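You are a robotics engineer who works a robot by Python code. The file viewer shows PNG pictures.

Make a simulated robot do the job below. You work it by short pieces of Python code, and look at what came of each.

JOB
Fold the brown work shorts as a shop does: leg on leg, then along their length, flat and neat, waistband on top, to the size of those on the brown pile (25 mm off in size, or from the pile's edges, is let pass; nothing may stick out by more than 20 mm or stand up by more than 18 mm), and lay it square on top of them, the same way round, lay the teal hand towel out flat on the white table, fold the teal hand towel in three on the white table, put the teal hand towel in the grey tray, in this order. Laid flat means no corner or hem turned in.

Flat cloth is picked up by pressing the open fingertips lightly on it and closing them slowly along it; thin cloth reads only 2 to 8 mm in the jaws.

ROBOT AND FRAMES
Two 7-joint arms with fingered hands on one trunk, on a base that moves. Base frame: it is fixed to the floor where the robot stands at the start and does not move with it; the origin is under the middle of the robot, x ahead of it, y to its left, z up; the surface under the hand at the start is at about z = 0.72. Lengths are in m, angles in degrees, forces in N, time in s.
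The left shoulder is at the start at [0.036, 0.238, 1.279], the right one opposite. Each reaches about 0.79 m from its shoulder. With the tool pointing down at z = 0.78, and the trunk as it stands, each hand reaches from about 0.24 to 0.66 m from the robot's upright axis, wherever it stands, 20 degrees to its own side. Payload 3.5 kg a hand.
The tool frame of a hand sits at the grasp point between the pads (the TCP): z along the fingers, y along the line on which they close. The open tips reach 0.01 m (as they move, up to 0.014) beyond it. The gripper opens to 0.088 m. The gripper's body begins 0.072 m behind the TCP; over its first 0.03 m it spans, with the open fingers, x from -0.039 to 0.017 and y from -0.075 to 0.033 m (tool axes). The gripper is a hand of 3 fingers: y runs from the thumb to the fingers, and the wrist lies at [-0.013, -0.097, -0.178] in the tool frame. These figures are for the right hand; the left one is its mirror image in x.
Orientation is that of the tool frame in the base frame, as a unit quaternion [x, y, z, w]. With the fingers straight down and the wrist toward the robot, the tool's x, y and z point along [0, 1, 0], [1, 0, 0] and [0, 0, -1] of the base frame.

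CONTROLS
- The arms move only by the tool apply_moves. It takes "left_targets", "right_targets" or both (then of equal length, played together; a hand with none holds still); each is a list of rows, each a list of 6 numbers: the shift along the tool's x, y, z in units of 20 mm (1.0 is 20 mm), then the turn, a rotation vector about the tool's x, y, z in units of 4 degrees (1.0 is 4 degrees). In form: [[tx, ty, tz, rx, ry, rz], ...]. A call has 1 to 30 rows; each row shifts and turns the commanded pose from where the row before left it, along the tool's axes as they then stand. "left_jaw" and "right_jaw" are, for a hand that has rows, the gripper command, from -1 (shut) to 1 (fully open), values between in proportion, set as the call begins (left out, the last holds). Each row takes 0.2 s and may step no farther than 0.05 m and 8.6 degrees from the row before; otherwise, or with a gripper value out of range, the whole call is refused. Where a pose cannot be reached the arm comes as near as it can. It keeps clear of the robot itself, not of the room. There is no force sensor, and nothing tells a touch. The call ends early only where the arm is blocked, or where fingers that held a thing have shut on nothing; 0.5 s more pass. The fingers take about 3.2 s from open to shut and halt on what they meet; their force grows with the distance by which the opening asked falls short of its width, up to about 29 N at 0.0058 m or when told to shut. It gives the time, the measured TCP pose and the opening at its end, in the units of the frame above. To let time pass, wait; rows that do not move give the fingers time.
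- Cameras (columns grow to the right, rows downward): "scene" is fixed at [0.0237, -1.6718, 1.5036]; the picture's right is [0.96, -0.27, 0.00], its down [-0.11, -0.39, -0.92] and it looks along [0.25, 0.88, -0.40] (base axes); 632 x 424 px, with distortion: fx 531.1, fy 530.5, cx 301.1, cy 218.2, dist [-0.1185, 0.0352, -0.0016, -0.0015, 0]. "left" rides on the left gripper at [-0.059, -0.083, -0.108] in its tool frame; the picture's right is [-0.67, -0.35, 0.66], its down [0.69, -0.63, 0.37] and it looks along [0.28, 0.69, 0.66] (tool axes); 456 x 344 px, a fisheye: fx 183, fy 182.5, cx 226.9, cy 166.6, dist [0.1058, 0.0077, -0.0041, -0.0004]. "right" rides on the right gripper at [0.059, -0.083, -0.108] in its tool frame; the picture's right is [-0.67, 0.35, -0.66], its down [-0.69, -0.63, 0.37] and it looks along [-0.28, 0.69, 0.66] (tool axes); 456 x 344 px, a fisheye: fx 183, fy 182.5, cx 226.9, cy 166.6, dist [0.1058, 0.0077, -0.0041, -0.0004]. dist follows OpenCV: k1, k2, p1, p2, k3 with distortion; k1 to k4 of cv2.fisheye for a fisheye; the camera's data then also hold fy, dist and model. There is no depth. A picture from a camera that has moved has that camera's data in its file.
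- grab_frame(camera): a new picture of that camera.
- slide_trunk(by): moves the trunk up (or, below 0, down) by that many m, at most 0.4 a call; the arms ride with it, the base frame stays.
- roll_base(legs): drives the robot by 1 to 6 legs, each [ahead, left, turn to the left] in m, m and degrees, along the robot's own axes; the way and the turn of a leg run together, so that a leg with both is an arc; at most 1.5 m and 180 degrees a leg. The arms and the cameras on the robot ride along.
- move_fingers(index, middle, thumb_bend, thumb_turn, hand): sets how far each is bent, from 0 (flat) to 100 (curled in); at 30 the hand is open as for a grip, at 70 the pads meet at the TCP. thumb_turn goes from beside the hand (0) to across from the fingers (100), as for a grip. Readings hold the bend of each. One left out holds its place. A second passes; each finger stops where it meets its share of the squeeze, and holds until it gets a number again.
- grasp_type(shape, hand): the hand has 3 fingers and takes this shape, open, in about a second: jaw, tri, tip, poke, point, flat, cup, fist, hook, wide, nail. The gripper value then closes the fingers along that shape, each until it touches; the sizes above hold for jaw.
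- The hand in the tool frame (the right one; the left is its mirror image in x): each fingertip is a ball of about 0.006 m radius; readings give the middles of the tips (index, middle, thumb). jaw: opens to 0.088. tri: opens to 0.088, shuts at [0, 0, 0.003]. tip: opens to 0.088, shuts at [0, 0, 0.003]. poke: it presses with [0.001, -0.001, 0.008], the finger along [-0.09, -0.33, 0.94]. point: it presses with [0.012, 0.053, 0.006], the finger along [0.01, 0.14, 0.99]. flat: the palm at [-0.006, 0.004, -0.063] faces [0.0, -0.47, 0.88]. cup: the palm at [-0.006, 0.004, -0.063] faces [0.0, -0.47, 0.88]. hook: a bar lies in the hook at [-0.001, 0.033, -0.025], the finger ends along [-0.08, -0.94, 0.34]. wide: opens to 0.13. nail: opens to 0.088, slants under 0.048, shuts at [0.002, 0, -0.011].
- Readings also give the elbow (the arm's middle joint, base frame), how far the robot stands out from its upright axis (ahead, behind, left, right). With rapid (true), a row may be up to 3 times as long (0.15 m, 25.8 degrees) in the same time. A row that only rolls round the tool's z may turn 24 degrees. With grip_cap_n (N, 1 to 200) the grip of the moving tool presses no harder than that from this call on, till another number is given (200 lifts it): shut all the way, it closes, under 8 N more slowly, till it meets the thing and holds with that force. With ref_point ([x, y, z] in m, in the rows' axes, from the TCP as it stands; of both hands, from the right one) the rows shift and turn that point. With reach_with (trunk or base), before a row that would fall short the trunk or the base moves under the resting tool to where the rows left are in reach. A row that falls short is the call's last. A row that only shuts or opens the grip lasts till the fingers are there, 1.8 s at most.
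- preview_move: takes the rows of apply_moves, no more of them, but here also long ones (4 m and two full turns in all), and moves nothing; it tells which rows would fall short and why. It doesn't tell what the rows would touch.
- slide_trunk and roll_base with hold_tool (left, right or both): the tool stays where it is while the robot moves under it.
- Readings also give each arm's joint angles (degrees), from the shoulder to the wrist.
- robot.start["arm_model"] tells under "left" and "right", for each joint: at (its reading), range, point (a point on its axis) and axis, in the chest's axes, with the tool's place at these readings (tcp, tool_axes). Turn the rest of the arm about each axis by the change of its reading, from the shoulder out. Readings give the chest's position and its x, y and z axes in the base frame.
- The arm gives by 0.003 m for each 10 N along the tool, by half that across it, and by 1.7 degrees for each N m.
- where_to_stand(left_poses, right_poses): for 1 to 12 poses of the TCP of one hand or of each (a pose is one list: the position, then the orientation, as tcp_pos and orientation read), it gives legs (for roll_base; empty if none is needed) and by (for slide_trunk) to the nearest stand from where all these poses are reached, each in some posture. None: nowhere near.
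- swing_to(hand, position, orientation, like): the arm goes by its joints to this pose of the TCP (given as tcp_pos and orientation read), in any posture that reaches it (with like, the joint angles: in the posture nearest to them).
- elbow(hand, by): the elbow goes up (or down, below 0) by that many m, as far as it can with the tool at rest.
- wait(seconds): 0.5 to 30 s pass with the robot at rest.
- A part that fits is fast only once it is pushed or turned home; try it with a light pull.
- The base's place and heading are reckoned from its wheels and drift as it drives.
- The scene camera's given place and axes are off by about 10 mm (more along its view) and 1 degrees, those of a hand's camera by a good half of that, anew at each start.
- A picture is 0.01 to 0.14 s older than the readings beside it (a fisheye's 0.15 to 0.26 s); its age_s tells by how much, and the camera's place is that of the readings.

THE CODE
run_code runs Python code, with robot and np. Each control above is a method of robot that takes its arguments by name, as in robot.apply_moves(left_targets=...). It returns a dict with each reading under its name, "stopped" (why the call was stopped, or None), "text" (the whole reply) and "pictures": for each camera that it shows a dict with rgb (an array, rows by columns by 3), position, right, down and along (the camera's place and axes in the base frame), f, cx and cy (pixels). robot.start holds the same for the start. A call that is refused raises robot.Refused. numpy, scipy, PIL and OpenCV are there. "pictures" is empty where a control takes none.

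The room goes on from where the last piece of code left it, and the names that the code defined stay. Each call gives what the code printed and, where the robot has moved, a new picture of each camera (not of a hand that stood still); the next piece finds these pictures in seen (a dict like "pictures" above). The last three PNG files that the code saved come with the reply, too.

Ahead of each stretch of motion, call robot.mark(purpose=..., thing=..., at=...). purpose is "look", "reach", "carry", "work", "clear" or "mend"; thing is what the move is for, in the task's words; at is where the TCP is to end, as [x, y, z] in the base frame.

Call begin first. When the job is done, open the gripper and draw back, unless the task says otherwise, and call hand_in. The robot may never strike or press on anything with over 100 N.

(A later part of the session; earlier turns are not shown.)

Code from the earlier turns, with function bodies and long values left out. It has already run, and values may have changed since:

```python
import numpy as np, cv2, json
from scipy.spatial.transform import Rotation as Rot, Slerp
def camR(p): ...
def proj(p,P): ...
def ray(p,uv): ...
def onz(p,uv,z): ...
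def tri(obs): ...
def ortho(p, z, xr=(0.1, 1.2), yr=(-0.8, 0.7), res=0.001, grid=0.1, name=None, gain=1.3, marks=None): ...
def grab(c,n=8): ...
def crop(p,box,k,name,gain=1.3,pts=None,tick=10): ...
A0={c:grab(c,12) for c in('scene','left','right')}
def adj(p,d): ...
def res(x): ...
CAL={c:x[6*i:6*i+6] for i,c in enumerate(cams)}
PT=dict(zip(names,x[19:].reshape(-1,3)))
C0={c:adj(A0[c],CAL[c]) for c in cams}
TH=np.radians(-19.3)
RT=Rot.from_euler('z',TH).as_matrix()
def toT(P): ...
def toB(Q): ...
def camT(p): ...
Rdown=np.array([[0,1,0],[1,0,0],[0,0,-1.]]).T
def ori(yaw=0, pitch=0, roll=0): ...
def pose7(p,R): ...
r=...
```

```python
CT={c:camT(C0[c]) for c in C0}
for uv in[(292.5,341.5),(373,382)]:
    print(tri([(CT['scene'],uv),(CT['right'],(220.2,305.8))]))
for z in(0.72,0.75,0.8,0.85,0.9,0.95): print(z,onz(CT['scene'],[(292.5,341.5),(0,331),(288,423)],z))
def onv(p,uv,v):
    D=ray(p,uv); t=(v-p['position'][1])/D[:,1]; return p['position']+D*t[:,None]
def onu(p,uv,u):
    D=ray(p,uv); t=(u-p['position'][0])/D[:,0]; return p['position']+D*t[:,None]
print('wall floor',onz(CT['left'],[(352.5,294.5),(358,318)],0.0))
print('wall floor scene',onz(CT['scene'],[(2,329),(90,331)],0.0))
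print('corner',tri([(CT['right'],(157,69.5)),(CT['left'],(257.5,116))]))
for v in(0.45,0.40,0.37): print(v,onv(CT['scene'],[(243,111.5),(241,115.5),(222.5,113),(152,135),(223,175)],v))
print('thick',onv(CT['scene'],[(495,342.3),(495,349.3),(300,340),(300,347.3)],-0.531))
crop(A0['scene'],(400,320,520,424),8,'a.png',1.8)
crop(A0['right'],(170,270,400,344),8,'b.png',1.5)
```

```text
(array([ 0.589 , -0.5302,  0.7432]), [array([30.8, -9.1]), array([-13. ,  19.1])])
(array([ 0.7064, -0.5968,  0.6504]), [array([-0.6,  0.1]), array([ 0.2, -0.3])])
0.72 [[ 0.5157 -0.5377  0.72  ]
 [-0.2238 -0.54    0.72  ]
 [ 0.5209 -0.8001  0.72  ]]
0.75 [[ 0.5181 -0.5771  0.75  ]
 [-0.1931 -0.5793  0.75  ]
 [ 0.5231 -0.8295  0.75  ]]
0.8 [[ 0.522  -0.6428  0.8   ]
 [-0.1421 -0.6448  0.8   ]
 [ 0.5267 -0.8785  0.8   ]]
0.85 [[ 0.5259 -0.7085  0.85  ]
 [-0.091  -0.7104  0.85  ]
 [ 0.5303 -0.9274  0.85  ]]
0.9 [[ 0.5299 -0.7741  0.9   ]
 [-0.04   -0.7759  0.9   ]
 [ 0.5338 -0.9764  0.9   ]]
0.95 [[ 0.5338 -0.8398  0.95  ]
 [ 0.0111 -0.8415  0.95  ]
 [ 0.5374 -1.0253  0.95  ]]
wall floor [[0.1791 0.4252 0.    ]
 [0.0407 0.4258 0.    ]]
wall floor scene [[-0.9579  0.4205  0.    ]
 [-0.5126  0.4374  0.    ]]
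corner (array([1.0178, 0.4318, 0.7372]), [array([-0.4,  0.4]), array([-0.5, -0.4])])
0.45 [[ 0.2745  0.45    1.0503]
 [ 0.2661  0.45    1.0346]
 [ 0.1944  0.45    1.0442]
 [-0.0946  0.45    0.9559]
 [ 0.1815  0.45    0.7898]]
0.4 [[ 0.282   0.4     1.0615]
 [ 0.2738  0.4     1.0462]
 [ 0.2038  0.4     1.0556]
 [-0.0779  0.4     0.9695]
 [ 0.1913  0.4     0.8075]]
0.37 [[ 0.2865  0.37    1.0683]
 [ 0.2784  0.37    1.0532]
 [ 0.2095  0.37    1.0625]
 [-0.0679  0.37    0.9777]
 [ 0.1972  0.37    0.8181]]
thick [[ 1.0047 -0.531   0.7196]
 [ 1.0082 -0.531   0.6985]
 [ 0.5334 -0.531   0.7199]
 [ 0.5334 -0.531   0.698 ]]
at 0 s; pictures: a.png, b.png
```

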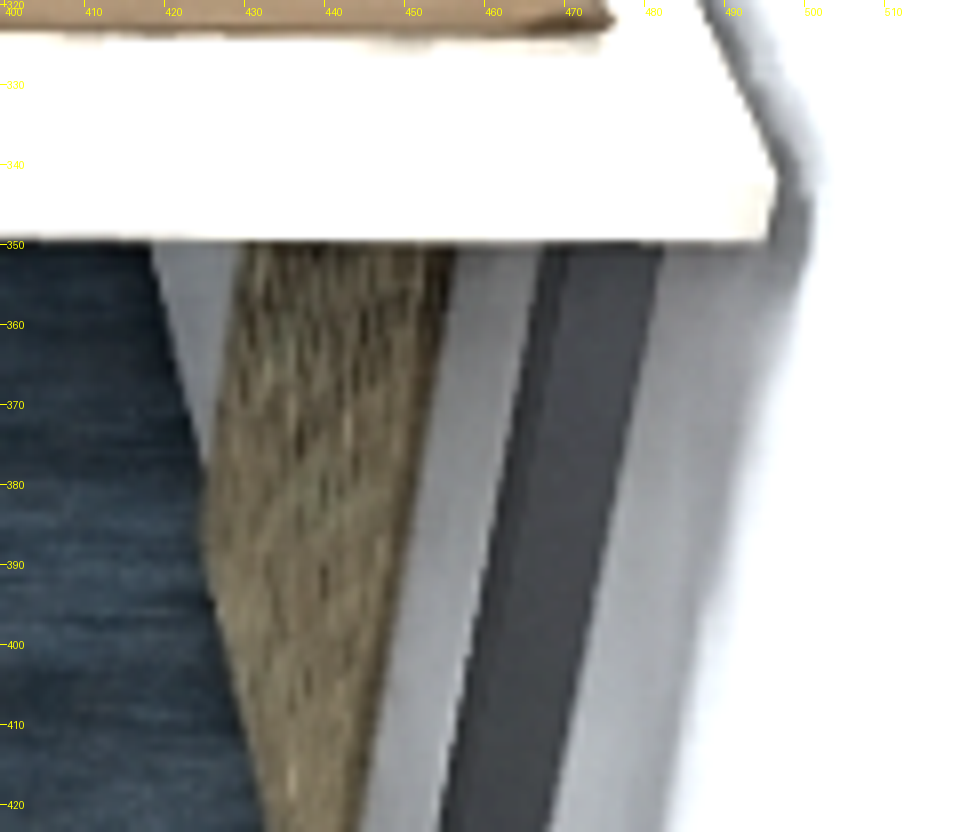

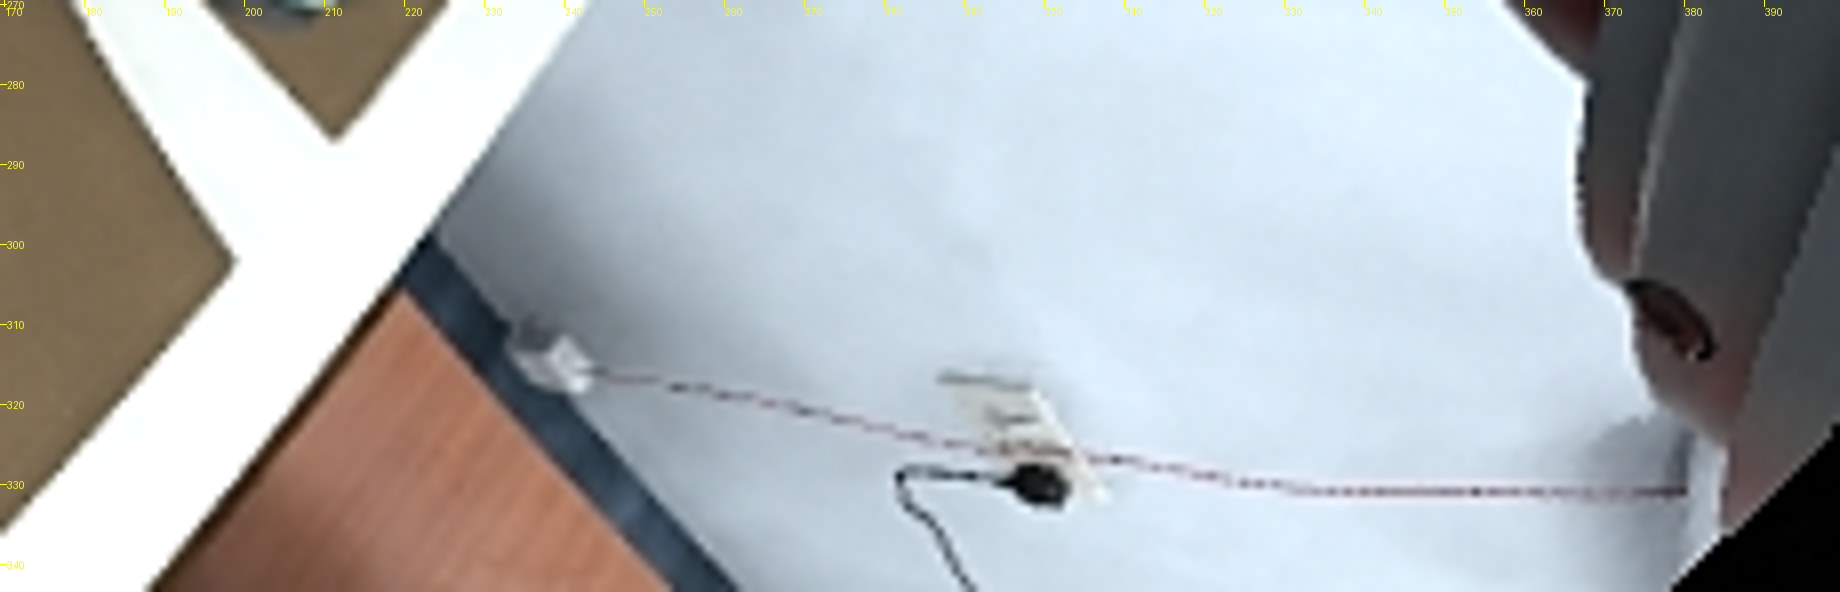

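```python
AM=robot.start['arm_model']
class Arm:
    def __init__(s,m):
        s.q0=np.radians(m['at']); s.lo,s.hi=np.radians(np.array(m['range'])).T
        s.p=np.array(m['point']); s.a=np.array(m['axis']); s.a/=np.linalg.norm(s.a,axis=1)[:,None]
        s.t=np.array(m['tcp']); U,_,V=np.linalg.svd(np.array(m['tool_axes']).T); s.R=U@V
    def fk(s,q,full=False):
        R=np.eye(3); t=np.zeros(3); P=[];A=[]
        for i in range(7):
            P.append(R@s.p[i]+t); A.append(R@s.a[i])
            Ri=cv2.Rodrigues(s.a[i]*(q[i]-s.q0[i]))[0]
            t=t+R@(s.p[i]-Ri@s.p[i]); R=R@Ri
        p=R@s.t+t; Rt=R@s.R
        return (p,Rt,np.array(P),np.array(A)) if full else (p,Rt)
    def ik(s,p,R,q,it=60,mid=0.0):
        q=np.array(q,float)
        for k in range(it):
            pc,Rc,P,A=s.fk(q,True)
            e=np.r_[p-pc,0.25*Rot.from_matrix(R@Rc.T).as_rotvec()]
            if np.linalg.norm(e)<2e-4 and (mid==0 or k>8): break
            J=np.r_[np.cross(A,pc-P).T,0.25*A.T]
            w=np.ones(7)
            for _ in range(2):
                Jw=J*w; Ji=Jw.T@np.linalg.inv(Jw@Jw.T+2e-4*np.eye(6)); dq=Ji@e
                w[((q>=s.hi-0.03)&(dq>0))|((q<=s.lo+0.03)&(dq<0))]=0
            if mid and k<8:
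                g=-((q-(s.lo+s.hi)/2)/((s.hi-s.lo)/2))**5
                dq+=mid*(np.eye(7)-np.linalg.pinv(J)@J)@g
            n=np.abs(dq).max()
            if n>0.25: dq*=0.25/n
            q=np.clip(q+dq,s.lo+0.03,s.hi-0.03)
        pc,Rc=s.fk(q)
        return q,np.linalg.norm(p-pc),np.degrees(Rot.from_matrix(R@Rc.T).magnitude())
ARM={h:Arm(AM[h]) for h in('left','right')}
ST=dict(robot.start)
def upd(r):
    for k,v in r.items():
        if k not in('pictures',): ST[k]=v
    if r.get('stopped'): print('STOPPED:',r['stopped'])
    return r
def tcpT(h): return toT(ST[h+'_tcp_pos']), RT.T@Rot.from_quat(ST[h+'_orientation']).as_matrix()
def baseT():
    b=ST['robot x, y, heading']; q=toT([b[0],b[1],0]); return np.array([q[0],q[1],b[2]-np.degrees(TH)])
def chestT(st=None):
    # st=(u,v,heading,chest z)
    if st is None: return toT(ST['chest position']), RT.T@np.array(ST['chest axes']).T
    Rz=Rot.from_euler('z',st[2],degrees=True).as_matrix()
    return np.array([st[0],st[1],0])+Rz@np.array([-0.016,-0.002,st[3]]), Rz@Rot.from_euler('y',2,degrees=True).as_matrix()
def ikT(h,p,R,q,st=None,mid=0.0):
    c,Rc=chestT(st); q,ep,er=ARM[h].ik(Rc.T@(np.asarray(p)-c),Rc.T@R,q,mid=mid)
    P=ARM[h].fk(q,True)[2]@Rc.T+c
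    return q,ep,er,P
def qnow(h): return np.radians(ST[h+'_joint angles'])
for h in ARM:
    p,R=tcpT(h); q,ep,er,P=ikT(h,p,R,qnow(h)); print(h,p,np.degrees(q),ep,er,P[3],toT(ST[h+'_elbow']),P[1],P[5])
print(baseT())
def family(h,p,R,st,n=40,seed=0):
    rng=np.random.default_rng(seed); out=[]
    for i in range(n):
        q,ep,er,P=ikT(h,p,R,rng.uniform(ARM[h].lo,ARM[h].hi),st)
        if ep<0.001 and er<0.5: out.append((np.degrees(q),P[3]))
    out.sort(key=lambda a:(np.sign(a[0][5]),a[1][2]))
    return out
for h,p in(('left',[0.5,-0.01,0.73]),('right',[0.39,-0.43,0.73])):
    print(h)
    for q,e in family(h,p,ori(0),(0.05,-0.2,5,1.08),30): print(np.round(q),e)
```

```text
left [0.4634 0.3158 1.1594] [  54.6907   17.8226  -10.8461  100.3727   75.0374 -144.7235   85.7   ] 8.075248017383997e-05 0.010484910210050238 [0.1844 0.3617 1.1264] [0.1837 0.362  1.126 ] [-0.0445  0.2365  1.2795] [0.3678 0.2953 1.3373]
right [ 0.5459 -0.1278  1.1925] [  66.041    85.2905  -47.4024  116.6486 -131.7258   87.4969 -154.8625] 3.783813021508157e-05 0.003778192315679975 [ 0.3263 -0.4227  1.3247] [ 0.3252 -0.4233  1.326 ] [ 0.1144 -0.211   1.2827] [ 0.459  -0.172   1.3704]
[-0.0016  0.0009 19.4   ]
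left
[  14.    2.  -10.  108.   29. -100.   41.] [0.1449 0.0508 0.7915]
[  16.    8.  -14.  109.   33. -100.   47.] [0.1497 0.0782 0.7953]
[ 14. -21.   8. 108.  14. -95.  14.] [ 0.1412 -0.0616  0.8088]
[ 14. -21.   8. 108.  14. -95.  14.] [ 0.1412 -0.0619  0.8089]
[  97.   43. -129.  110.   40.  -52.  138.] [0.3431 0.1615 1.1396]
[ 107.   32. -145.  109.   31.  -45.  158.] [0.3574 0.0975 1.1751]
[ 13. -13.   1. 108. 140.  98. 144.] [ 0.1394 -0.0214  0.7964]
right
[ -14.    5.   -1.  137.   34. -102.   37.] [ 0.0349 -0.4668  0.7841]
[ -14.    5.   -1.  137.   34. -102.   37.] [ 0.035  -0.469   0.7843]
[ -12.  -21.   12.  137.   27. -101.    9.] [ 0.0489 -0.3388  0.7977]
[ -12.  -21.   12.  137.   27. -101.    9.] [ 0.0488 -0.3386  0.7977]
[  94.   60. -145.  138.   24.  -77.  164.] [ 0.3619 -0.5952  1.1414]
[-14. -11.   6. 137. 147. 102. 137.] [ 0.0384 -0.3886  0.7864]
[  -6.   47.  -23.  138.  162.   95. -158.] [ 0.0997 -0.6507  0.8646]
at 0 s; pictures: none, as the robot has not moved
```

```python
def support(hd):
    a=np.radians(hd); return 0.078*abs(np.cos(a))+0.075*abs(np.sin(a))+0.09
def best(h,p,R,st,seeds=None):
    seeds=seeds or [[30,30,-30,90,50,-90,60],[60,60,-70,60,60,-70,90],[20,10,-10,100,30,-100,40]]
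    out=[]
    for s_ in seeds:
        q,ep,er,P=ikT(h,p,R,np.radians(s_),st,mid=0.3); out.append((ep+er*0.002,q,P))
    out.sort(key=lambda a:round(a[0],3)); return out[0]
def show(tag,h,p,R,st):
    e,q,P=best(h,p,R,st); print(tag,h,'err %.3f'%e,np.round(np.degrees(q)),'elb',np.round(P[3],2),'sh',np.round(P[1],2))
for uc in(0.46,0.50):
  for hd,v0 in((-30,-0.12),(-45,-0.06),(-60,0.0)):
    st=(0.31-support(hd)-0.02,v0,hd,1.0)
    print(uc,st)
    show('',"left",[uc+0.265,-0.255,0.73],ori(-90),st); show('',"right",[uc+0.02,-0.255,0.73],ori(-90),st)
print('pile')
for hd in(0,6,12):
  st=(0.31-support(hd)-0.015,0.03,hd,0.95)
  for pit in(20,35,50):
    row=[]
    for h,v,yaw in(('left',0.325,0),('right',0.085,10)):
        for u in np.arange(0.96,0.7,-0.01):
            if best(h,[u,v,0.80],ori(yaw,pit),st,[[60,20,-30,30,50,-60,60]])[0]<0.002: row.append(round(u,2)); break
    print(hd,pit,row)
```

```text
0.46 (np.float64(0.09495001850481379), -0.12, -30, 1.0)
 left err 0.000 [ 57.  32. -26.  54.  99. -86. -22.] elb [0.52 0.03 0.89] sh [0.25 0.07 1.01]
 right err 0.000 [ 127.  -11. -128.   73.  146.  -82.  170.] elb [ 0.3  -0.28  1.11] sh [ 0.01 -0.34  1.03]
0.46 (np.float64(0.09181266247845822), -0.06, -45, 1.0)
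 left err 0.000 [ 45.  45. -21.  67.  98. -83. -13.] elb [0.56 0.06 0.87] sh [0.28 0.08 1.  ]
 right err 0.000 [ 110.  -11. -107.   62.  123. -102.  170.] elb [ 0.25 -0.3   1.04] sh [-0.04 -0.25  1.03]
0.46 (np.float64(0.09604809471616711), 0.0, -60, 1.0)
 left err 0.000 [ 31.  57. -13.  76.  98. -79.  -5.] elb [0.59 0.09 0.87] sh [0.32 0.09 1.  ]
 right err 0.000 [  90.  -21.  -77.   45.   87. -119.  153.] elb [ 0.2  -0.24  0.95] sh [-0.09 -0.15  1.02]
0.5 (np.float64(0.09495001850481379), -0.12, -30, 1.0)
 left err 0.000 [ 68.  27. -23.  27.  99. -85. -39.] elb [ 0.53 -0.02  0.93] sh [0.25 0.06 1.01]
 right err 0.000 [ 116.  -11. -122.   59.  141.  -95.  170.] elb [ 0.31 -0.3   1.06] sh [ 0.01 -0.34  1.03]
0.5 (np.float64(0.09181266247845822), -0.06, -45, 1.0)
 left err 0.000 [ 52.  42. -19.  50.  99. -84. -23.] elb [0.56 0.03 0.89] sh [0.29 0.08 1.01]
 right err 0.000 [  83.  -21.  -64.   39.   81. -132.  163.] elb [ 0.24 -0.27  0.93] sh [-0.05 -0.26  1.02]
0.5 (np.float64(0.09604809471616711), 0.0, -60, 1.0)
 left err 0.000 [ 37.  55. -12.  63. 100. -81. -15.] elb [0.6  0.06 0.88] sh [0.32 0.09 1.  ]
 right err 0.036 [  96.  -21.  -83.   39.   91. -107.  148.] elb [ 0.2  -0.24  0.97] sh [-0.09 -0.15  1.02]
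pile
0 20 [np.float64(0.9), np.float64(0.85)]
0 35 [np.float64(0.93), np.float64(0.87)]
0 50 [np.float64(0.94), np.float64(0.88)]
6 20 [np.float64(0.87), np.float64(0.87)]
6 35 [np.float64(0.89), np.float64(0.89)]
6 50 [np.float64(0.9), np.float64(0.9)]
12 20 [np.float64(0.84), np.float64(0.89)]
12 35 [np.float64(0.86), np.float64(0.91)]
12 50 [np.float64(0.87), np.float64(0.92)]
at 0 s; pictures: none, as the robot has not moved
```

```python
import time
def margin(h,q): return np.degrees(np.minimum(q-ARM[h].lo,ARM[h].hi-q))
def bestm(h,p,R,st,sgn,n=6):
    rng=np.random.default_rng(1); out=[]
    for i in range(n):
        s_=np.array([rng.uniform(20,110),rng.uniform(0,70),rng.uniform(-110,0),70,rng.uniform(-120,120),sgn*90,rng.uniform(-120,120)])
        q,ep,er,P=ikT(h,p,R,np.radians(s_),st)
        if ep<0.002 and er<1 and np.sign(q[5])==sgn:
            for k in range(2): q,ep,er,P=ikT(h,p,R,q,st,mid=0.3)
            if ep<0.002: out.append((margin(h,q).min(),q,P))
    if not out: return None
    return max(out,key=lambda a:a[0])
t0=time.time()
for uc in(0.40,0.45,0.50):
  for hd,v0 in((-30,-0.1),(-45,-0.03),(-60,0.05)):
    st=(0.31-support(hd)-0.02,v0,hd,1.02)
    for h,du in(('left',0.265),('right',0.02)):
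      for sg in(-1,1):
        if h=='left' and sg==1: continue
        b=bestm(h,[uc+du,-0.255,0.73],ori(-90),st,sg)
        print(uc,hd,h,sg,None if b is None else (round(b[0]),np.round(np.degrees(b[1])),np.round(b[2][3],2)))
print(time.time()-t0)
```

```text
0.4 -30 left -1 (63, array([ 55.,  40., -45.,  71., 101., -71., -12.]), array([0.52, 0.08, 0.91]))
0.4 -30 right -1 (23, array([  93.,    8.,  -95.,   93.,  124., -130., -149.]), array([ 0.3 , -0.4 ,  1.02]))
0.4 -30 right 1 (26, array([ 113.,    3., -113.,   92., -113.,   97.,  -44.]), array([ 0.31, -0.35,  1.1 ]))
0.4 -45 left -1 (66, array([ 45.,  49., -35.,  78.,  95., -71.,  -3.]), array([0.56, 0.1 , 0.9 ]))
0.4 -45 right -1 (5, array([  86.,    3.,  -88.,   84.,  110., -134., -167.]), array([ 0.22, -0.36,  0.98]))
0.4 -45 right 1 (21, array([ 113.,   -2., -113.,   83., -117.,   93.,  -58.]), array([ 0.24, -0.3 ,  1.09]))
0.4 -60 left -1 (62, array([ 39.,  60., -34.,  82.,  93., -63.,   5.]), array([0.6 , 0.12, 0.92]))
0.4 -60 right -1 (11, array([ 100.,   -4., -101.,   70.,  102., -101.,  161.]), array([ 0.17, -0.26,  1.03]))
0.4 -60 right 1 (16, array([ 111.,   -7., -112.,   70., -120.,   87.,  -74.]), array([ 0.18, -0.24,  1.07]))
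0.45 -30 left -1 (50, array([ 63.,  37., -51.,  52., 112., -69., -27.]), array([0.53, 0.05, 0.93]))
0.45 -30 right -1 (15, array([  89.,    4.,  -90.,   78.,  119., -135., -157.]), array([ 0.31, -0.39,  0.99]))
0.45 -30 right 1 (22, array([ 110.,   -1., -113.,   78., -114.,   99.,  -55.]), array([ 0.31, -0.33,  1.08]))
0.45 -45 left -1 (61, array([ 52.,  48., -39.,  63., 103., -69., -16.]), array([0.57, 0.08, 0.92]))
0.45 -45 right -1 (3, array([ 108.,   -7., -111.,   66.,  119.,  -97.,  169.]), array([ 0.25, -0.29,  1.06]))
0.45 -45 right 1 (15, array([ 109.,   -8., -112.,   66., -117.,   96.,  -70.]), array([ 0.25, -0.28,  1.06]))
0.45 -60 left -1 (66, array([ 41.,  56., -28.,  68.,  98., -68.,  -7.]), array([0.6 , 0.1 , 0.91]))
0.45 -60 right -1 (8, array([  93.,  -15.,  -90.,   46.,   93., -106.,  148.]), array([ 0.19, -0.22,  0.99]))
0.45 -60 right 1 (6, array([ 106.,  -17., -111.,   46., -121.,   90.,  -88.]), array([ 0.2 , -0.2 ,  1.03]))
0.5 -30 left -1 None
0.5 -30 right -1 (3, array([  84.,   -4.,  -81.,   60.,  109., -138., -169.]), array([ 0.31, -0.35,  0.97]))
0.5 -30 right 1 (16, array([ 106.,   -7., -113.,   60., -115.,  102.,  -68.]), array([ 0.32, -0.31,  1.05]))
0.5 -45 left -1 (37, array([ 61.,  43., -43.,  39., 113., -71., -32.]), array([0.57, 0.03, 0.94]))
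0.5 -45 right -1 (7, array([  93.,  -16.,  -91.,   40.,  102., -112.,  159.]), array([ 0.25, -0.26,  0.99]))
0.5 -45 right 1 (5, array([ 103.,  -18., -112.,   39., -120.,   99.,  -86.]), array([ 0.26, -0.24,  1.02]))
0.5 -60 left -1 (47, array([ 53.,  58., -46.,  49., 116., -62., -24.]), array([0.6 , 0.07, 0.95]))
0.5 -60 right -1 None
0.5 -60 right 1 None
1.4721887111663818
at 0 s; pictures: none, as the robot has not moved
```

```python
from scipy.interpolate import PchipInterpolator, CubicSpline
CMD={}
def sync(h=None):
    for k in([h] if h else['left','right']): CMD[k]=tcpT(k)
sync()
def ease(n,a=0.25):
    # trapezoid-like progress 0..1
    t=(np.arange(n)+0.5)/n; v=np.minimum(1,np.minimum(t,1-t)/a); v=np.maximum(v,0.25)
    s=np.cumsum(v); return s/s[-1]
def path(start,wps,n,ts=None,a=0.25):
    P=np.array([start[0]]+[w[0] for w in wps],float); Rs=Rot.from_matrix([start[1]]+[w[1] for w in wps])
    if ts is None:
        d=np.linalg.norm(np.diff(P,axis=0),axis=1)+0.15*(Rs[:-1].inv()*Rs[1:]).magnitude()+1e-6
        ts=np.r_[0,np.cumsum(d)]/d.sum()
    else: ts=np.r_[0,ts]
    s=np.clip(ease(n,a),0,ts[-1])
    pp=PchipInterpolator(ts,P)(s); rr=Slerp(ts,Rs)(s).as_matrix()
    return list(zip(pp,rr))
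def rows(start,poses):
    p,R=start; out=[]
    for p2,R2 in poses:
        out.append([float(x) for x in np.r_[R.T@(p2-p)/0.02,np.degrees(Rot.from_matrix(R.T@R2).as_rotvec())/4]]); p,R=np.asarray(p2,float),R2
    return out
def ang(R): # yaw,pitch,roll of a tool frame
    M=R@Rdown.T; y,r,p=Rot.from_matrix(M).as_euler('ZXY',degrees=True); return np.round([y,-p,r],1)
def status(hs=('left','right')):
    for h in hs:
        p,R=tcpT(h)
        print(h,'tcp',p,ang(R),'err mm',np.round((p-CMD[h][0])*1e3,1),'gap',ST[h+'_finger_gap'],'bend',ST[h+'_bend'],'\n    q',ST[h+'_joint angles'],'elb',np.round(toT(ST[h+'_elbow']),3))
    print('t',ST['time'],'base',baseT(),'chest z',ST['chest position'][2],'trunk',ST['trunk travel left (down, up)'],'out',ST['stands out'])
def tips(h):
    p,R=tcpT(h); return np.array(ST[h+'_fingertips'])@R.T+p
LOG=[]
def go(L=None,R=None,lj=None,rj=None,quiet=False,**kw):
    n=max(len(L or []),len(R or [])); 
    if L is not None and len(L)<n: L=L+[L[-1]]*(n-len(L))
    if R is not None and len(R)<n: R=R+[R[-1]]*(n-len(R))
    k=-(-n//30); edges=np.linspace(0,n,k+1).round().astype(int); r=None
    for i in range(k):
        a=dict(kw)
        for h,P,j in(('left',L,lj),('right',R,rj)):
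            if P is not None:
                a[h+'_targets']=rows(CMD[h],P[edges[i]:edges[i+1]])
                if j is not None and i==0: a[h+'_jaw']=float(j)
        r=upd(robot.apply_moves(**a)); LOG.append(r)
        for h,P in(('left',L),('right',R)):
            if P is not None: CMD[h]=(np.array(P[edges[i+1]-1][0],float),P[edges[i+1]-1][1])
        if r['stopped']: print(r['text'][:400]); break
    if not quiet: status([h for h,P in(('left',L),('right',R)) if P is not None])
    return r
def prev(L=None,R=None):
    a={}
    for h,P in(('left',L),('right',R)):
        if P is not None:
            if len(P)>30: P=[P[i] for i in np.linspace(0,len(P)-1,30).round().astype(int)]
            a[h+'_targets']=rows(CMD[h],P)
    r=robot.preview_move(**a); print(r['text']); return r
def leg_to(u,v,hd,frm=None):
    b=baseT() if frm is None else frm; d=Rot.from_euler('z',-b[2],degrees=True).apply([u-b[0],v-b[1],0])[:2]; th=np.radians(hd-b[2])
    if abs(th)>1e-4:
        V=np.array([[np.sin(th),-(1-np.cos(th))],[1-np.cos(th),np.sin(th)]])/th; d=np.linalg.solve(V,d)
    return [float(d[0]),float(d[1]),float(np.degrees(th))]
def mark(purpose,thing,atT): robot.mark(purpose=purpose,thing=thing,at=[float(round(a,3)) for a in toB(atT)])
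def sim(h,poses,q,st,every=4):
    for i,(p,R) in enumerate(poses):
        s_=st[i] if isinstance(st,list) else st
        q,ep,er,P=ikT(h,p,R,q,s_,mid=0.05)
        if i%every==every-1 or i==len(poses)-1 or ep>0.002: print(h,i,np.round(p,3),'e%.3f'%ep,'m%d'%margin(h,q).min(),np.round(np.degrees(q)),np.round(P[3],2))
    return q
S1=(0.03,-0.15,0,1.272)
def ride(pose,b0,b1):
    Rz=Rot.from_euler('z',b1[2]-b0[2],degrees=True).as_matrix()
    return Rz@(pose[0]-[b0[0],b0[1],0])+[b1[0],b1[1],0],Rz@pose[1]
W={'left':[([0.48,-0.012,0.80],ori(0,3)),([0.48,-0.012,0.735],ori(0,3)),([0.47,-0.02,0.83],ori(0,3)),([0.36,-0.03,0.86],ori(0,3)),([0.47,-0.03,0.89],ori(0,3))],
   'right':[([0.36,-0.432,0.80],ori(0,3)),([0.36,-0.432,0.735],ori(0,3)),([0.41,-0.44,0.92],ori(0,3)),([0.31,-0.45,0.96],ori(0,3)),([0.47,-0.45,1.0],ori(0,3))]}
W2={'left':[([0.58,-0.03,0.84],ori(0,8)),([0.635,-0.03,0.75],ori(0,12))],'right':[([0.66,-0.45,0.9],ori(0,8)),([0.755,-0.45,0.75],ori(0,12))]}
QS={}
for h in W:
    s0=ride(CMD[h],baseT(),S1); print(s0[0])
    q=sim(h,path(s0,W[h],40),qnow(h),S1)
    q=sim(h,[W[h][-1]]*8,q,[(0.03,-0.15,0,z) for z in np.linspace(1.25,1.05,8)])
    QS[h]=sim(h,path(W[h][-1],W2[h],12),q,(0.03,-0.15,0,1.05))
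print(leg_to(*S1[:3]))
```

```text
[ 0.5731 -0.0074  1.1594]
left 3 [ 0.561 -0.008  1.134] e0.000 m30 [  53.   28.  -22.  104.   78. -134.   90.] [0.32 0.18 1.14]
left 7 [ 0.537 -0.009  1.079] e0.000 m33 [  48.   35.  -31.  111.   72. -122.   92.] [0.29 0.21 1.12]
left 11 [ 0.507 -0.011  0.989] e0.000 m30 [  37.   36.  -40.  114.   56. -107.   90.] [0.25 0.23 1.09]
left 15 [ 0.487 -0.012  0.893] e0.000 m36 [ 29.  35. -48. 108.  37. -90.  87.] [0.21 0.23 1.05]
left 19 [ 0.48  -0.012  0.795] e0.000 m51 [ 25.  31. -54.  93.  20. -71.  85.] [0.19 0.21 1.03]
left 23 [ 0.478 -0.014  0.767] e0.000 m51 [ 24.  29. -55.  87.  16. -66.  85.] [0.19 0.2  1.02]
left 27 [ 0.429 -0.025  0.844] e0.000 m33 [ 18.  31. -49. 110.  23. -87.  87.] [0.16 0.22 1.02]
left 31 [ 0.366 -0.03   0.867] e0.000 m20 [  8.  31. -49. 124.  20. -97.  88.] [0.11 0.22 1.01]
left 35 [ 0.423 -0.03   0.883] e0.000 m26 [ 15.  28. -44. 117.  27. -97.  84.] [0.15 0.21 1.01]
left 39 [ 0.47 -0.03  0.89] e0.000 m34 [ 21.  27. -41. 110.  31. -94.  80.] [0.18 0.2  1.02]
left 3 [ 0.47 -0.03  0.89] e0.000 m22 [  26.   22.  -30.  121.   48. -121.   84.] [0.21 0.18 0.92]
left 7 [ 0.47 -0.03  0.89] e0.000 m7 [  43.   24.  -25.  126.   88. -157.  115.] [0.28 0.17 0.86]
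left 3 [ 0.535 -0.03   0.87 ] e0.000 m30 [  48.   31.  -32.  113.   67. -124.   94.] [0.3  0.2  0.89]
left 7 [ 0.605 -0.03   0.811] e0.000 m47 [ 49.  31. -39.  96.  48. -95.  80.] [0.3  0.19 0.89]
left 11 [ 0.635 -0.03   0.75 ] e0.000 m51 [ 48.  28. -44.  84.  36. -78.  76.] [0.3  0.18 0.88]
[ 0.5037 -0.4533  1.1925]
right 3 [ 0.483 -0.45   1.163] e0.000 m20 [  69.   91.  -58.  123. -131.   78. -145.] [ 0.18 -0.66  1.34]
right 7 [ 0.442 -0.444  1.097] e0.000 m9 [  64.   94.  -66.  134. -142.   70. -130.] [ 0.16 -0.67  1.33]
right 11 [ 0.393 -0.437  0.989] e0.008 m1 [  27.   86.  -46.  136. -162.   69. -127.] [ 0.14 -0.68  1.25]
right 12 [ 0.384 -0.436  0.96 ] e0.021 m1 [  11.   80.  -33.  134. -162.   69. -135.] [ 0.11 -0.68  1.21]
right 13 [ 0.376 -0.434  0.93 ] e0.035 m1 [   7.   82.  -35.  131. -162.   60. -131.] [ 0.09 -0.69  1.21]
right 14 [ 0.37  -0.433  0.9  ] e0.038 m1 [  -3.   73.  -27.  127. -162.   57. -140.] [ 0.06 -0.68  1.17]
right 15 [ 0.365 -0.433  0.871] e0.032 m1 [ -10.   63.  -23.  122. -162.   52. -151.] [ 0.03 -0.65  1.12]
right 16 [ 0.362 -0.432  0.841] e0.026 m1 [ -18.   40.   -9.  117. -162.   58. -170.] [-0.02 -0.58  1.05]
right 17 [ 0.36  -0.432  0.811] e0.013 m1 [ -19.   28.   -4.  111. -162.   55. -170.] [-0.03 -0.53  1.01]
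right 18 [ 0.36  -0.432  0.776] e0.020 m1 [ -17.   31.  -10.  104. -162.   45. -170.] [-0.02 -0.54  1.02]
right 19 [ 0.36  -0.432  0.74 ] e0.016 m1 [ -16.   28.  -12.   96. -162.   39. -170.] [-0.02 -0.53  1.01]
right 20 [ 0.361 -0.432  0.739] e0.016 m1 [ -15.   28.  -12.   96. -162.   39. -170.] [-0.01 -0.52  1.01]
right 21 [ 0.368 -0.433  0.76 ] e0.027 m1 [ -14.   36.  -18.   99. -162.   37. -170.] [-0.01 -0.56  1.03]
right 22 [ 0.379 -0.434  0.795] e0.026 m1 [ -12.   43.  -19.  105. -162.   43. -163.] [ 0.01 -0.59  1.05]
right 23 [ 0.391 -0.435  0.836] e0.029 m1 [ -10.   46.  -15.  112. -162.   55. -170.] [ 0.02 -0.6   1.06]
right 24 [ 0.402 -0.437  0.876] e0.034 m1 [   8.   72.  -39.  118. -162.   51. -136.] [ 0.1  -0.67  1.16]
right 25 [ 0.409 -0.439  0.908] e0.034 m1 [   5.   69.  -29.  122. -162.   64. -145.] [ 0.09 -0.67  1.15]
right 26 [ 0.406 -0.441  0.927] e0.026 m1 [  10.   74.  -33.  125. -162.   64. -139.] [ 0.1  -0.67  1.18]
right 27 [ 0.373 -0.445  0.94 ] e0.029 m1 [  -6.   71.  -16.  132. -162.   68. -148.] [ 0.05 -0.67  1.16]
right 28 [ 0.331 -0.448  0.95 ] e0.020 m1 [ -20.   63.   -3.  139. -162.   71. -159.] [-0.01 -0.66  1.14]
right 29 [ 0.31 -0.45  0.96] e0.014 m1 [ -25.   63.    0.  142. -162.   69. -158.] [-0.03 -0.66  1.15]
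right 30 [ 0.314 -0.45   0.968] e0.015 m1 [ -23.   62.    1.  142. -162.   73. -160.] [-0.02 -0.66  1.14]
right 31 [ 0.326 -0.45   0.976] e0.017 m1 [ -19.   71.   -3.  142. -162.   71. -150.] [ 0.01 -0.68  1.18]
right 32 [ 0.343 -0.45   0.982] e0.021 m1 [ -13.   79.   -8.  142. -162.   72. -141.] [ 0.04 -0.69  1.21]
right 33 [ 0.364 -0.45   0.987] e0.021 m1 [   2.   87.  -23.  142. -162.   71. -131.] [ 0.08 -0.69  1.25]
right 34 [ 0.386 -0.45   0.991] e0.008 m1 [  13.   85.  -33.  137. -162.   68. -131.] [ 0.11 -0.69  1.24]
right 35 [ 0.406 -0.45   0.994] e0.006 m1 [  23.   85.  -42.  134. -162.   67. -129.] [ 0.13 -0.68  1.24]
right 36 [ 0.425 -0.45   0.996] e0.004 m1 [  31.   85.  -49.  132. -162.   67. -127.] [ 0.15 -0.68  1.25]
right 39 [ 0.47 -0.45  1.  ] e0.000 m3 [  44.   82.  -61.  124. -161.   65. -126.] [ 0.18 -0.67  1.26]
right 3 [ 0.47 -0.45  1.  ] e0.000 m14 [  61.   91.  -61.  129. -142.   70. -134.] [ 0.17 -0.67  1.22]
right 7 [ 0.47 -0.45  1.  ] e0.000 m18 [  80.   96.  -60.  125. -125.   81. -147.] [ 0.16 -0.66  1.15]
right 3 [ 0.579 -0.45   0.958] e0.000 m24 [  83.   80.  -73.  104. -130.   69. -147.] [ 0.23 -0.63  1.13]
right 7 [ 0.702 -0.45   0.852] e0.000 m26 [  81.   58.  -86.   70. -125.   44. -145.] [ 0.32 -0.56  1.07]
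right 11 [ 0.755 -0.45   0.75 ] e0.000 m8 [  74.   36.  -89.   32. -102.   25. -164.] [ 0.35 -0.48  1.  ]
[0.005741757199222412, -0.1548290186301734, -19.400000000000002]
at 0 s; pictures: none, as the robot has not moved
```

```python
def scan(h,p,R,st,sgn,n=14,cond=None):
    rng=np.random.default_rng(2); out=[]
    for i in range(n):
        s_=np.array([rng.uniform(0,120),rng.uniform(0,80),rng.uniform(-120,0),rng.uniform(40,110),rng.uniform(0,140)*(-sgn),sgn*80,rng.uniform(30,160)*(-sgn)])
        q,ep,er,P=ikT(h,p,R,np.radians(s_),st)
        if ep<0.002 and er<1 and np.sign(q[5])==sgn and (cond is None or cond(np.degrees(q))):
            q2,ep,er,P2=ikT(h,p,R,q,st,mid=0.3)
            if ep<0.002 and margin(h,q2).min()>margin(h,q).min(): q,P=q2,P2
            out.append((margin(h,q).min(),q,P))
    if not out: return None
    b=max(out,key=lambda a:a[0]); return round(b[0]),np.round(np.degrees(b[1])),np.round(b[2][3],2)
print('fold1, q6>0')
for st in((0.03,-0.08,10,1.272),(0.03,-0.08,10,1.15),(0.02,-0.02,15,1.2)):
    for p in([0.36,-0.432,0.735],[0.31,-0.45,0.96],[0.47,-0.45,1.0]):
        print(st,p,scan('right',p,ori(0,3),st,1))
print('pickup q6<0')
for uc in(0.44,0.48):
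  for st in((0.095,-0.08,-30,1.05),(0.092,0.0,-45,1.05),(0.092,0.06,-45,1.05)):
    for yaw in(-90,-75,-60):
        print(uc,st,yaw,scan('right',[uc+0.02,-0.27,0.735],ori(yaw),st,-1,cond=lambda q:q[6]>0),'| L',(scan('left',[uc+0.265,-0.27,0.735],ori(-90),st,-1) or [None])[0])
print('pile')
for sg in(-1,1):
  for p,R in(([0.72,0.085,1.0],ori(0,10)),([0.8,0.085,0.9],ori(0,25)),([0.88,0.085,0.81],ori(0,38)),([0.88,0.085,0.81],ori(15,38))):
    print(sg,p,ang(R),scan('right',p,R,(0.115,0.03,6,0.97),sg))
```

```text
fold1, q6>0
(0.03, -0.08, 10, 1.272) [0.36, -0.432, 0.735] (25, array([  5.,  70., -70., 101., 139.,  45., -74.]), array([ 0.17, -0.58,  1.15]))
(0.03, -0.08, 10, 1.272) [0.31, -0.45, 0.96] (2, array([ -51.,   47.,   22.,  142., -162.,   61., -168.]), array([-0.07, -0.55,  1.16]))
(0.03, -0.08, 10, 1.272) [0.47, -0.45, 1.0] (13, array([ -18.,   91.,   -3.,  123., -151.,   51., -133.]), array([ 0.14, -0.61,  1.27]))
(0.03, -0.08, 10, 1.15) [0.36, -0.432, 0.735] (15, array([ 10.,  91., -71., 126., 149.,  52., -78.]), array([ 0.18, -0.6 ,  1.13]))
(0.03, -0.08, 10, 1.15) [0.31, -0.45, 0.96] None
(0.03, -0.08, 10, 1.15) [0.47, -0.45, 1.0] (18, array([ -38.,   94.,   38.,  126., -131.,   65., -151.]), array([ 0.12, -0.61,  1.19]))
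(0.02, -0.02, 15, 1.2) [0.36, -0.432, 0.735] (32, array([  1.,  90., -71., 110., 132.,  42., -54.]), array([ 0.19, -0.54,  1.17]))
(0.02, -0.02, 15, 1.2) [0.31, -0.45, 0.96] (2, array([ -9., 143., -73., 142., 104.,  47., -12.]), array([ 0.19, -0.44,  1.42]))
(0.02, -0.02, 15, 1.2) [0.47, -0.45, 1.0] (20, array([  56.,  127.,  -88.,  123., -123.,   23., -133.]), array([ 0.13, -0.51,  1.34]))
pickup q6<0
0.44 (0.095, -0.08, -30, 1.05) -90 (3, array([ 124.,  -10., -137.,   81.,  139.,  -68.,  169.]), array([ 0.3 , -0.25,  1.15])) | L 42
0.44 (0.095, -0.08, -30, 1.05) -75 (5, array([  31.,  -14.,  -38.,   89.,   38., -159.,  149.]), array([ 0.18, -0.28,  0.81])) | L 42
0.44 (0.095, -0.08, -30, 1.05) -60 (15, array([  32.,   -6.,  -44.,   96.,   39., -149.,  134.]), array([ 0.17, -0.32,  0.8 ])) | L 42
0.44 (0.092, 0.0, -45, 1.05) -90 (10, array([  54.,  -11.,  -49.,   68.,   59., -150.,  162.]), array([ 0.18, -0.27,  0.87])) | L 50
0.44 (0.092, 0.0, -45, 1.05) -75 (22, array([  58.,   -1.,  -60.,   77.,   64., -137.,  150.]), array([ 0.17, -0.31,  0.89])) | L 50
0.44 (0.092, 0.0, -45, 1.05) -60 (32, array([  68.,    9.,  -74.,   85.,   68., -118.,  140.]), array([ 0.17, -0.36,  0.93])) | L 50
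0.44 (0.092, 0.06, -45, 1.05) -90 (18, array([  57.,   -2.,  -50.,   68.,   59., -141.,  154.]), array([ 0.17, -0.25,  0.89])) | L 19
0.44 (0.092, 0.06, -45, 1.05) -75 (30, array([  61.,    7.,  -61.,   77.,   63., -127.,  142.]), array([ 0.16, -0.29,  0.9 ])) | L 19
0.44 (0.092, 0.06, -45, 1.05) -60 (39, array([  67.,   16.,  -72.,   84.,   65., -110.,  130.]), array([ 0.15, -0.33,  0.94])) | L 19
0.48 (0.095, -0.08, -30, 1.05) -90 (4, array([ 115.,   -8., -131.,   68.,  135.,  -81.,  168.]), array([ 0.31, -0.28,  1.11])) | L None
0.48 (0.095, -0.08, -30, 1.05) -75 (9, array([  44.,  -10.,  -42.,   77.,   50., -155.,  156.]), array([ 0.22, -0.31,  0.84])) | L None
0.48 (0.095, -0.08, -30, 1.05) -60 (21, array([  47.,   -2.,  -50.,   85.,   53., -143.,  143.]), array([ 0.22, -0.36,  0.84])) | L None
0.48 (0.092, 0.0, -45, 1.05) -90 (13, array([  96.,   -8., -105.,   51.,  107., -101.,  159.]), array([ 0.25, -0.27,  1.03])) | L 26
0.48 (0.092, 0.0, -45, 1.05) -75 (22, array([  78.,   -1.,  -79.,   63.,   77., -115.,  149.]), array([ 0.21, -0.31,  0.97])) | L 26
0.48 (0.092, 0.0, -45, 1.05) -60 (28, array([ 83.,   5., -88.,  72.,  76., -99., 137.]), array([ 0.21, -0.34,  1.  ])) | L 26
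0.48 (0.092, 0.06, -45, 1.05) -90 (20, array([  93.,   -2., -104.,   50.,  102.,  -98.,  152.]), array([ 0.23, -0.24,  1.03])) | L None
0.48 (0.092, 0.06, -45, 1.05) -75 (29, array([  84.,    6.,  -90.,   62.,   82., -100.,  143.]), array([ 0.21, -0.28,  1.  ])) | L None
0.48 (0.092, 0.06, -45, 1.05) -60 (34, array([ 84.,  11., -91.,  70.,  75., -90., 130.]), array([ 0.2 , -0.31,  1.01])) | L None
pile
-1 [0.72, 0.085, 1.0] [-0. 10.  0.] (54, array([112.,  31., -79.,  67.,  97., -94.,  97.]), array([ 0.46, -0.18,  1.11]))
-1 [0.8, 0.085, 0.9] [-0. 25.  0.] (49, array([105.,  26., -95.,  63.,  68., -69., 104.]), array([ 0.47, -0.16,  1.06]))
-1 [0.88, 0.085, 0.81] [-0. 38.  0.] (15, array([ 89.,   2., -95.,  17.,  37., -41., 101.]), array([ 0.45, -0.07,  0.94]))
-1 [0.88, 0.085, 0.81] [15. 38.  0.] (33, array([ 85.,  15., -83.,  35.,  23., -30.,  93.]), array([ 0.47, -0.14,  0.95]))
1 [0.72, 0.085, 1.0] [-0. 10.  0.] (42, array([ 124.,   31., -100.,   67., -116.,   78., -130.]), array([ 0.43, -0.17,  1.16]))
1 [0.8, 0.085, 0.9] [-0. 25.  0.] (29, array([ 114.,   23., -111.,   62., -135.,   59., -104.]), array([ 0.46, -0.14,  1.09]))
1 [0.88, 0.085, 0.81] [-0. 38.  0.] (14, array([  93.,    1., -120.,   16., -141.,   38.,  -94.]), array([ 0.45, -0.07,  0.95]))
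1 [0.88, 0.085, 0.81] [15. 38.  0.] (2, array([  94.,   14., -115.,   35., -162.,   26.,  -77.]), array([ 0.47, -0.12,  0.98]))
at 0 s; pictures: none, as the robot has not moved
```

```python
mark('reach','brown work shorts',[0.36,-0.432,0.735])
r=upd(robot.roll_base(legs=[leg_to(0.03,-0.15,0)])); sync(); status()
pR=np.array([0.375,-0.432,0.87]); RR=ori(0,3)
q,ep,er,P=ikT('right',pR,RR,np.radians([10,35,-50,115,20,-90,85]))
print(np.degrees(q),ep,P[3])
c,Rc=chestT()
for t in np.linspace(0,1,9):
    qq=qnow('right')*(1-t)+q*t; p,R_,P,_=ARM['right'].fk(qq,True); print(np.round(Rc@p+c,2),np.round(Rc@P[3]+c,2),np.round(Rc@P[5]+c,2))
```

```text
left tcp [ 0.5714 -0.0042  1.1599] [ 0.3 -0.   0.2] err mm [0. 0. 0.] gap 0.0876 bend [30.0, 30.0, 30.0, 97.0] 
    q [54.6, 17.8, -10.5, 101.2, 76.2, -146.1, 86.7] elb [0.322 0.132 1.126]
right tcp [ 0.5062 -0.4503  1.1923] [ 0.5 -0.1  0.2] err mm [0. 0. 0.] gap 0.0877 bend [30.0, 30.0, 30.0, 97.0] 
    q [66.3, 85.6, -47.2, 117.3, -131.6, 87.9, -154.7] elb [ 0.203 -0.657  1.326]
t 2.1 base [ 0.0313 -0.1519  0.4   ] chest z 1.2722 trunk [-0.347, 0.108] out [0.6, 0.26, 0.34, 0.58]
[  1.5736  61.4146 -38.7498 125.8249  26.3873 -68.3749  83.203 ] 0.0001485693843314465 [ 0.0784 -0.6487  1.1112]
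[ 0.5  -0.45  1.19] [ 0.2  -0.66  1.33] [ 0.41 -0.46  1.37]
[ 0.48 -0.36  1.16] [ 0.21 -0.66  1.3 ] [ 0.41 -0.46  1.32]
[ 0.47 -0.3   1.16] [ 0.2  -0.66  1.27] [ 0.41 -0.46  1.27]
[ 0.48 -0.28  1.18] [ 0.2  -0.66  1.24] [ 0.4  -0.46  1.23]
[ 0.51 -0.29  1.17] [ 0.18 -0.66  1.21] [ 0.38 -0.46  1.18]
[ 0.53 -0.34  1.13] [ 0.16 -0.66  1.18] [ 0.36 -0.45  1.14]
[ 0.51 -0.38  1.04] [ 0.14 -0.66  1.15] [ 0.33 -0.45  1.1 ]
[ 0.46 -0.42  0.95] [ 0.11 -0.65  1.13] [ 0.3  -0.45  1.07]
[ 0.37 -0.43  0.87] [ 0.08 -0.65  1.11] [ 0.27 -0.44  1.04]
at 2 s; pictures: scene, right, left
```

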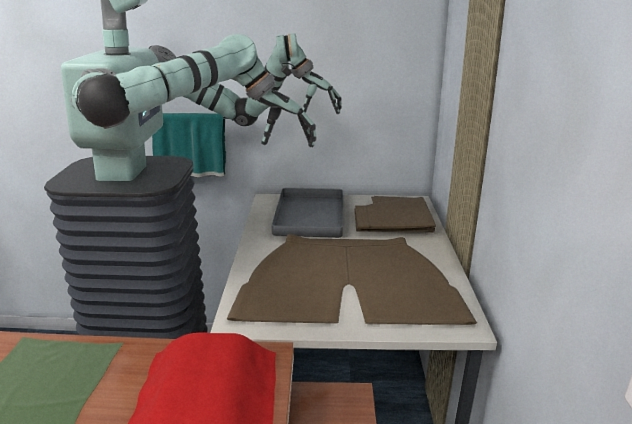

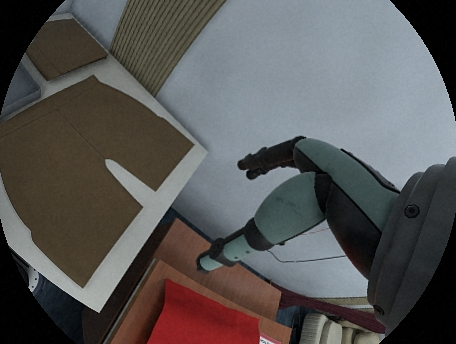

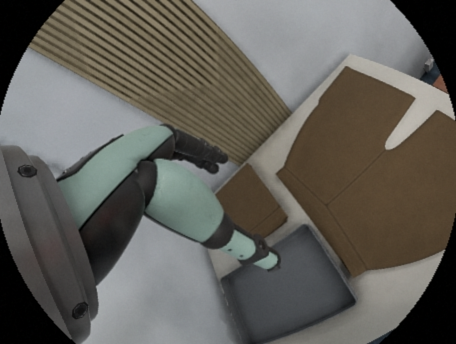

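```python
def cam(c,n=6):
    p=grab(c,n); q=camT(adj(p,CAL[c])); q['raw']=p; return q
B1={c:cam(c) for c in('left','right')}
ortho(B1['right'],0.724,xr=(0.25,1.05),yr=(-0.7,0.15),res=0.0008,grid=0.05,name='a.png',gain=1.5,marks=[toT(PT[k])[None] for k in PT])
ortho(B1['left'],0.724,xr=(0.25,1.05),yr=(-0.6,0.45),res=0.0008,grid=0.05,name='b.png',gain=1.4,marks=[toT(PT[k])[None] for k in PT])
```

```text
at 2 s; pictures: a.png, b.png
```

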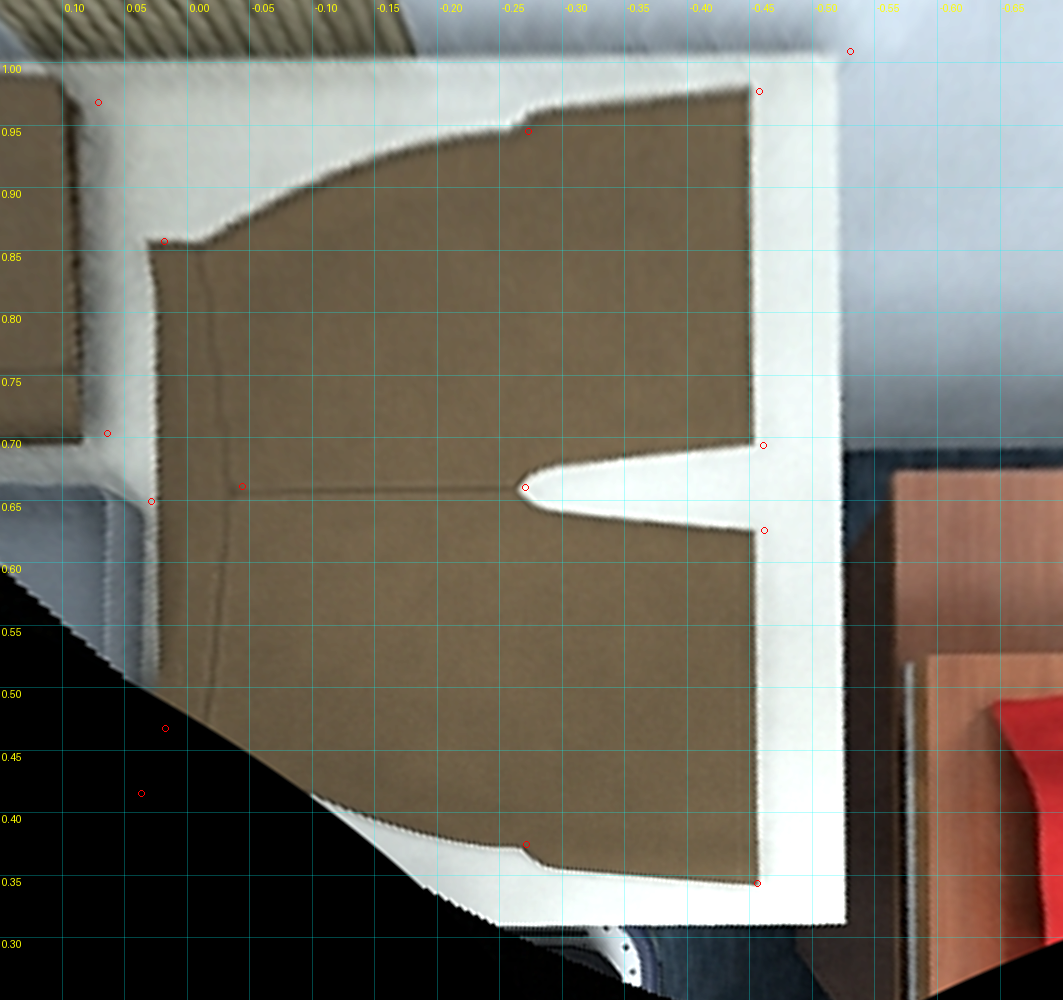

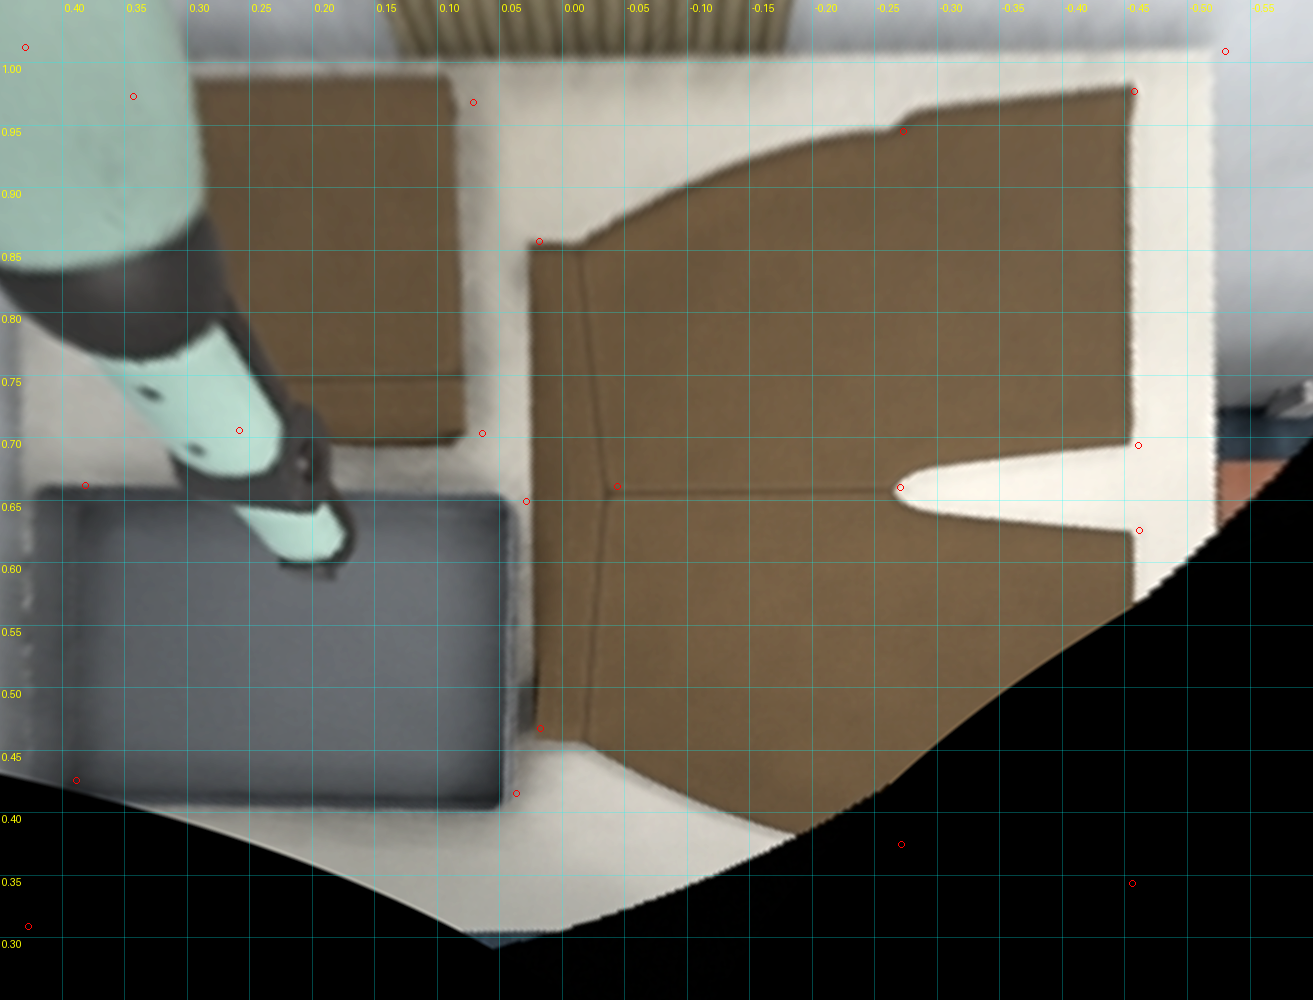

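```python
def swing(h,p,R,like):
    r=upd(robot.swing_to(hand=h,position=[float(a) for a in toB(p)],orientation=[float(a) for a in Rot.from_matrix(RT@R).as_quat()],like=[float(a) for a in like]))
    CMD[h]=(np.array(p,float),R); status([h]); return r
mark('reach','brown work shorts',[0.36,-0.432,0.735])
swing('right',[0.375,-0.432,0.87],ori(0,3),[3,42,-40,124,22,-82,85])
gL=np.array([0.478,-0.008,0.775]); gR=np.array([0.361,-0.432,0.775])
PL=path(CMD['left'],[(gL+[0.012,0,0.09],ori(0,3)),(gL,ori(0,3))],13); PR=path(CMD['right'],[(gR,ori(0,3))],13)
r=prev(PL,PR)
```

```text
right tcp [ 0.3755 -0.4318  0.87  ] [0.2 2.8 0.1] err mm [0.5 0.2 0. ] gap 0.0878 bend [30.0, 30.0, 30.0, 97.0] 
    q [-2.5, 57.6, -32.9, 125.9, 27.9, -69.0, 77.0] elb [ 0.062 -0.637  1.096]
t 6.3 base [ 0.0313 -0.1517  0.4   ] chest z 1.2724 trunk [-0.347, 0.108] out [0.6, 0.26, 0.34, 0.56]
every row is in reach
left fingertips at the last pose, as now bent (base frame): [[0.493, -0.184, 0.777], [0.499, -0.171, 0.776], [0.401, -0.147, 0.772]]
right fingertips at the last pose, as now bent (base frame): [[0.246, -0.538, 0.775], [0.242, -0.552, 0.774], [0.151, -0.511, 0.771]]
at 6 s; pictures: scene, right
```

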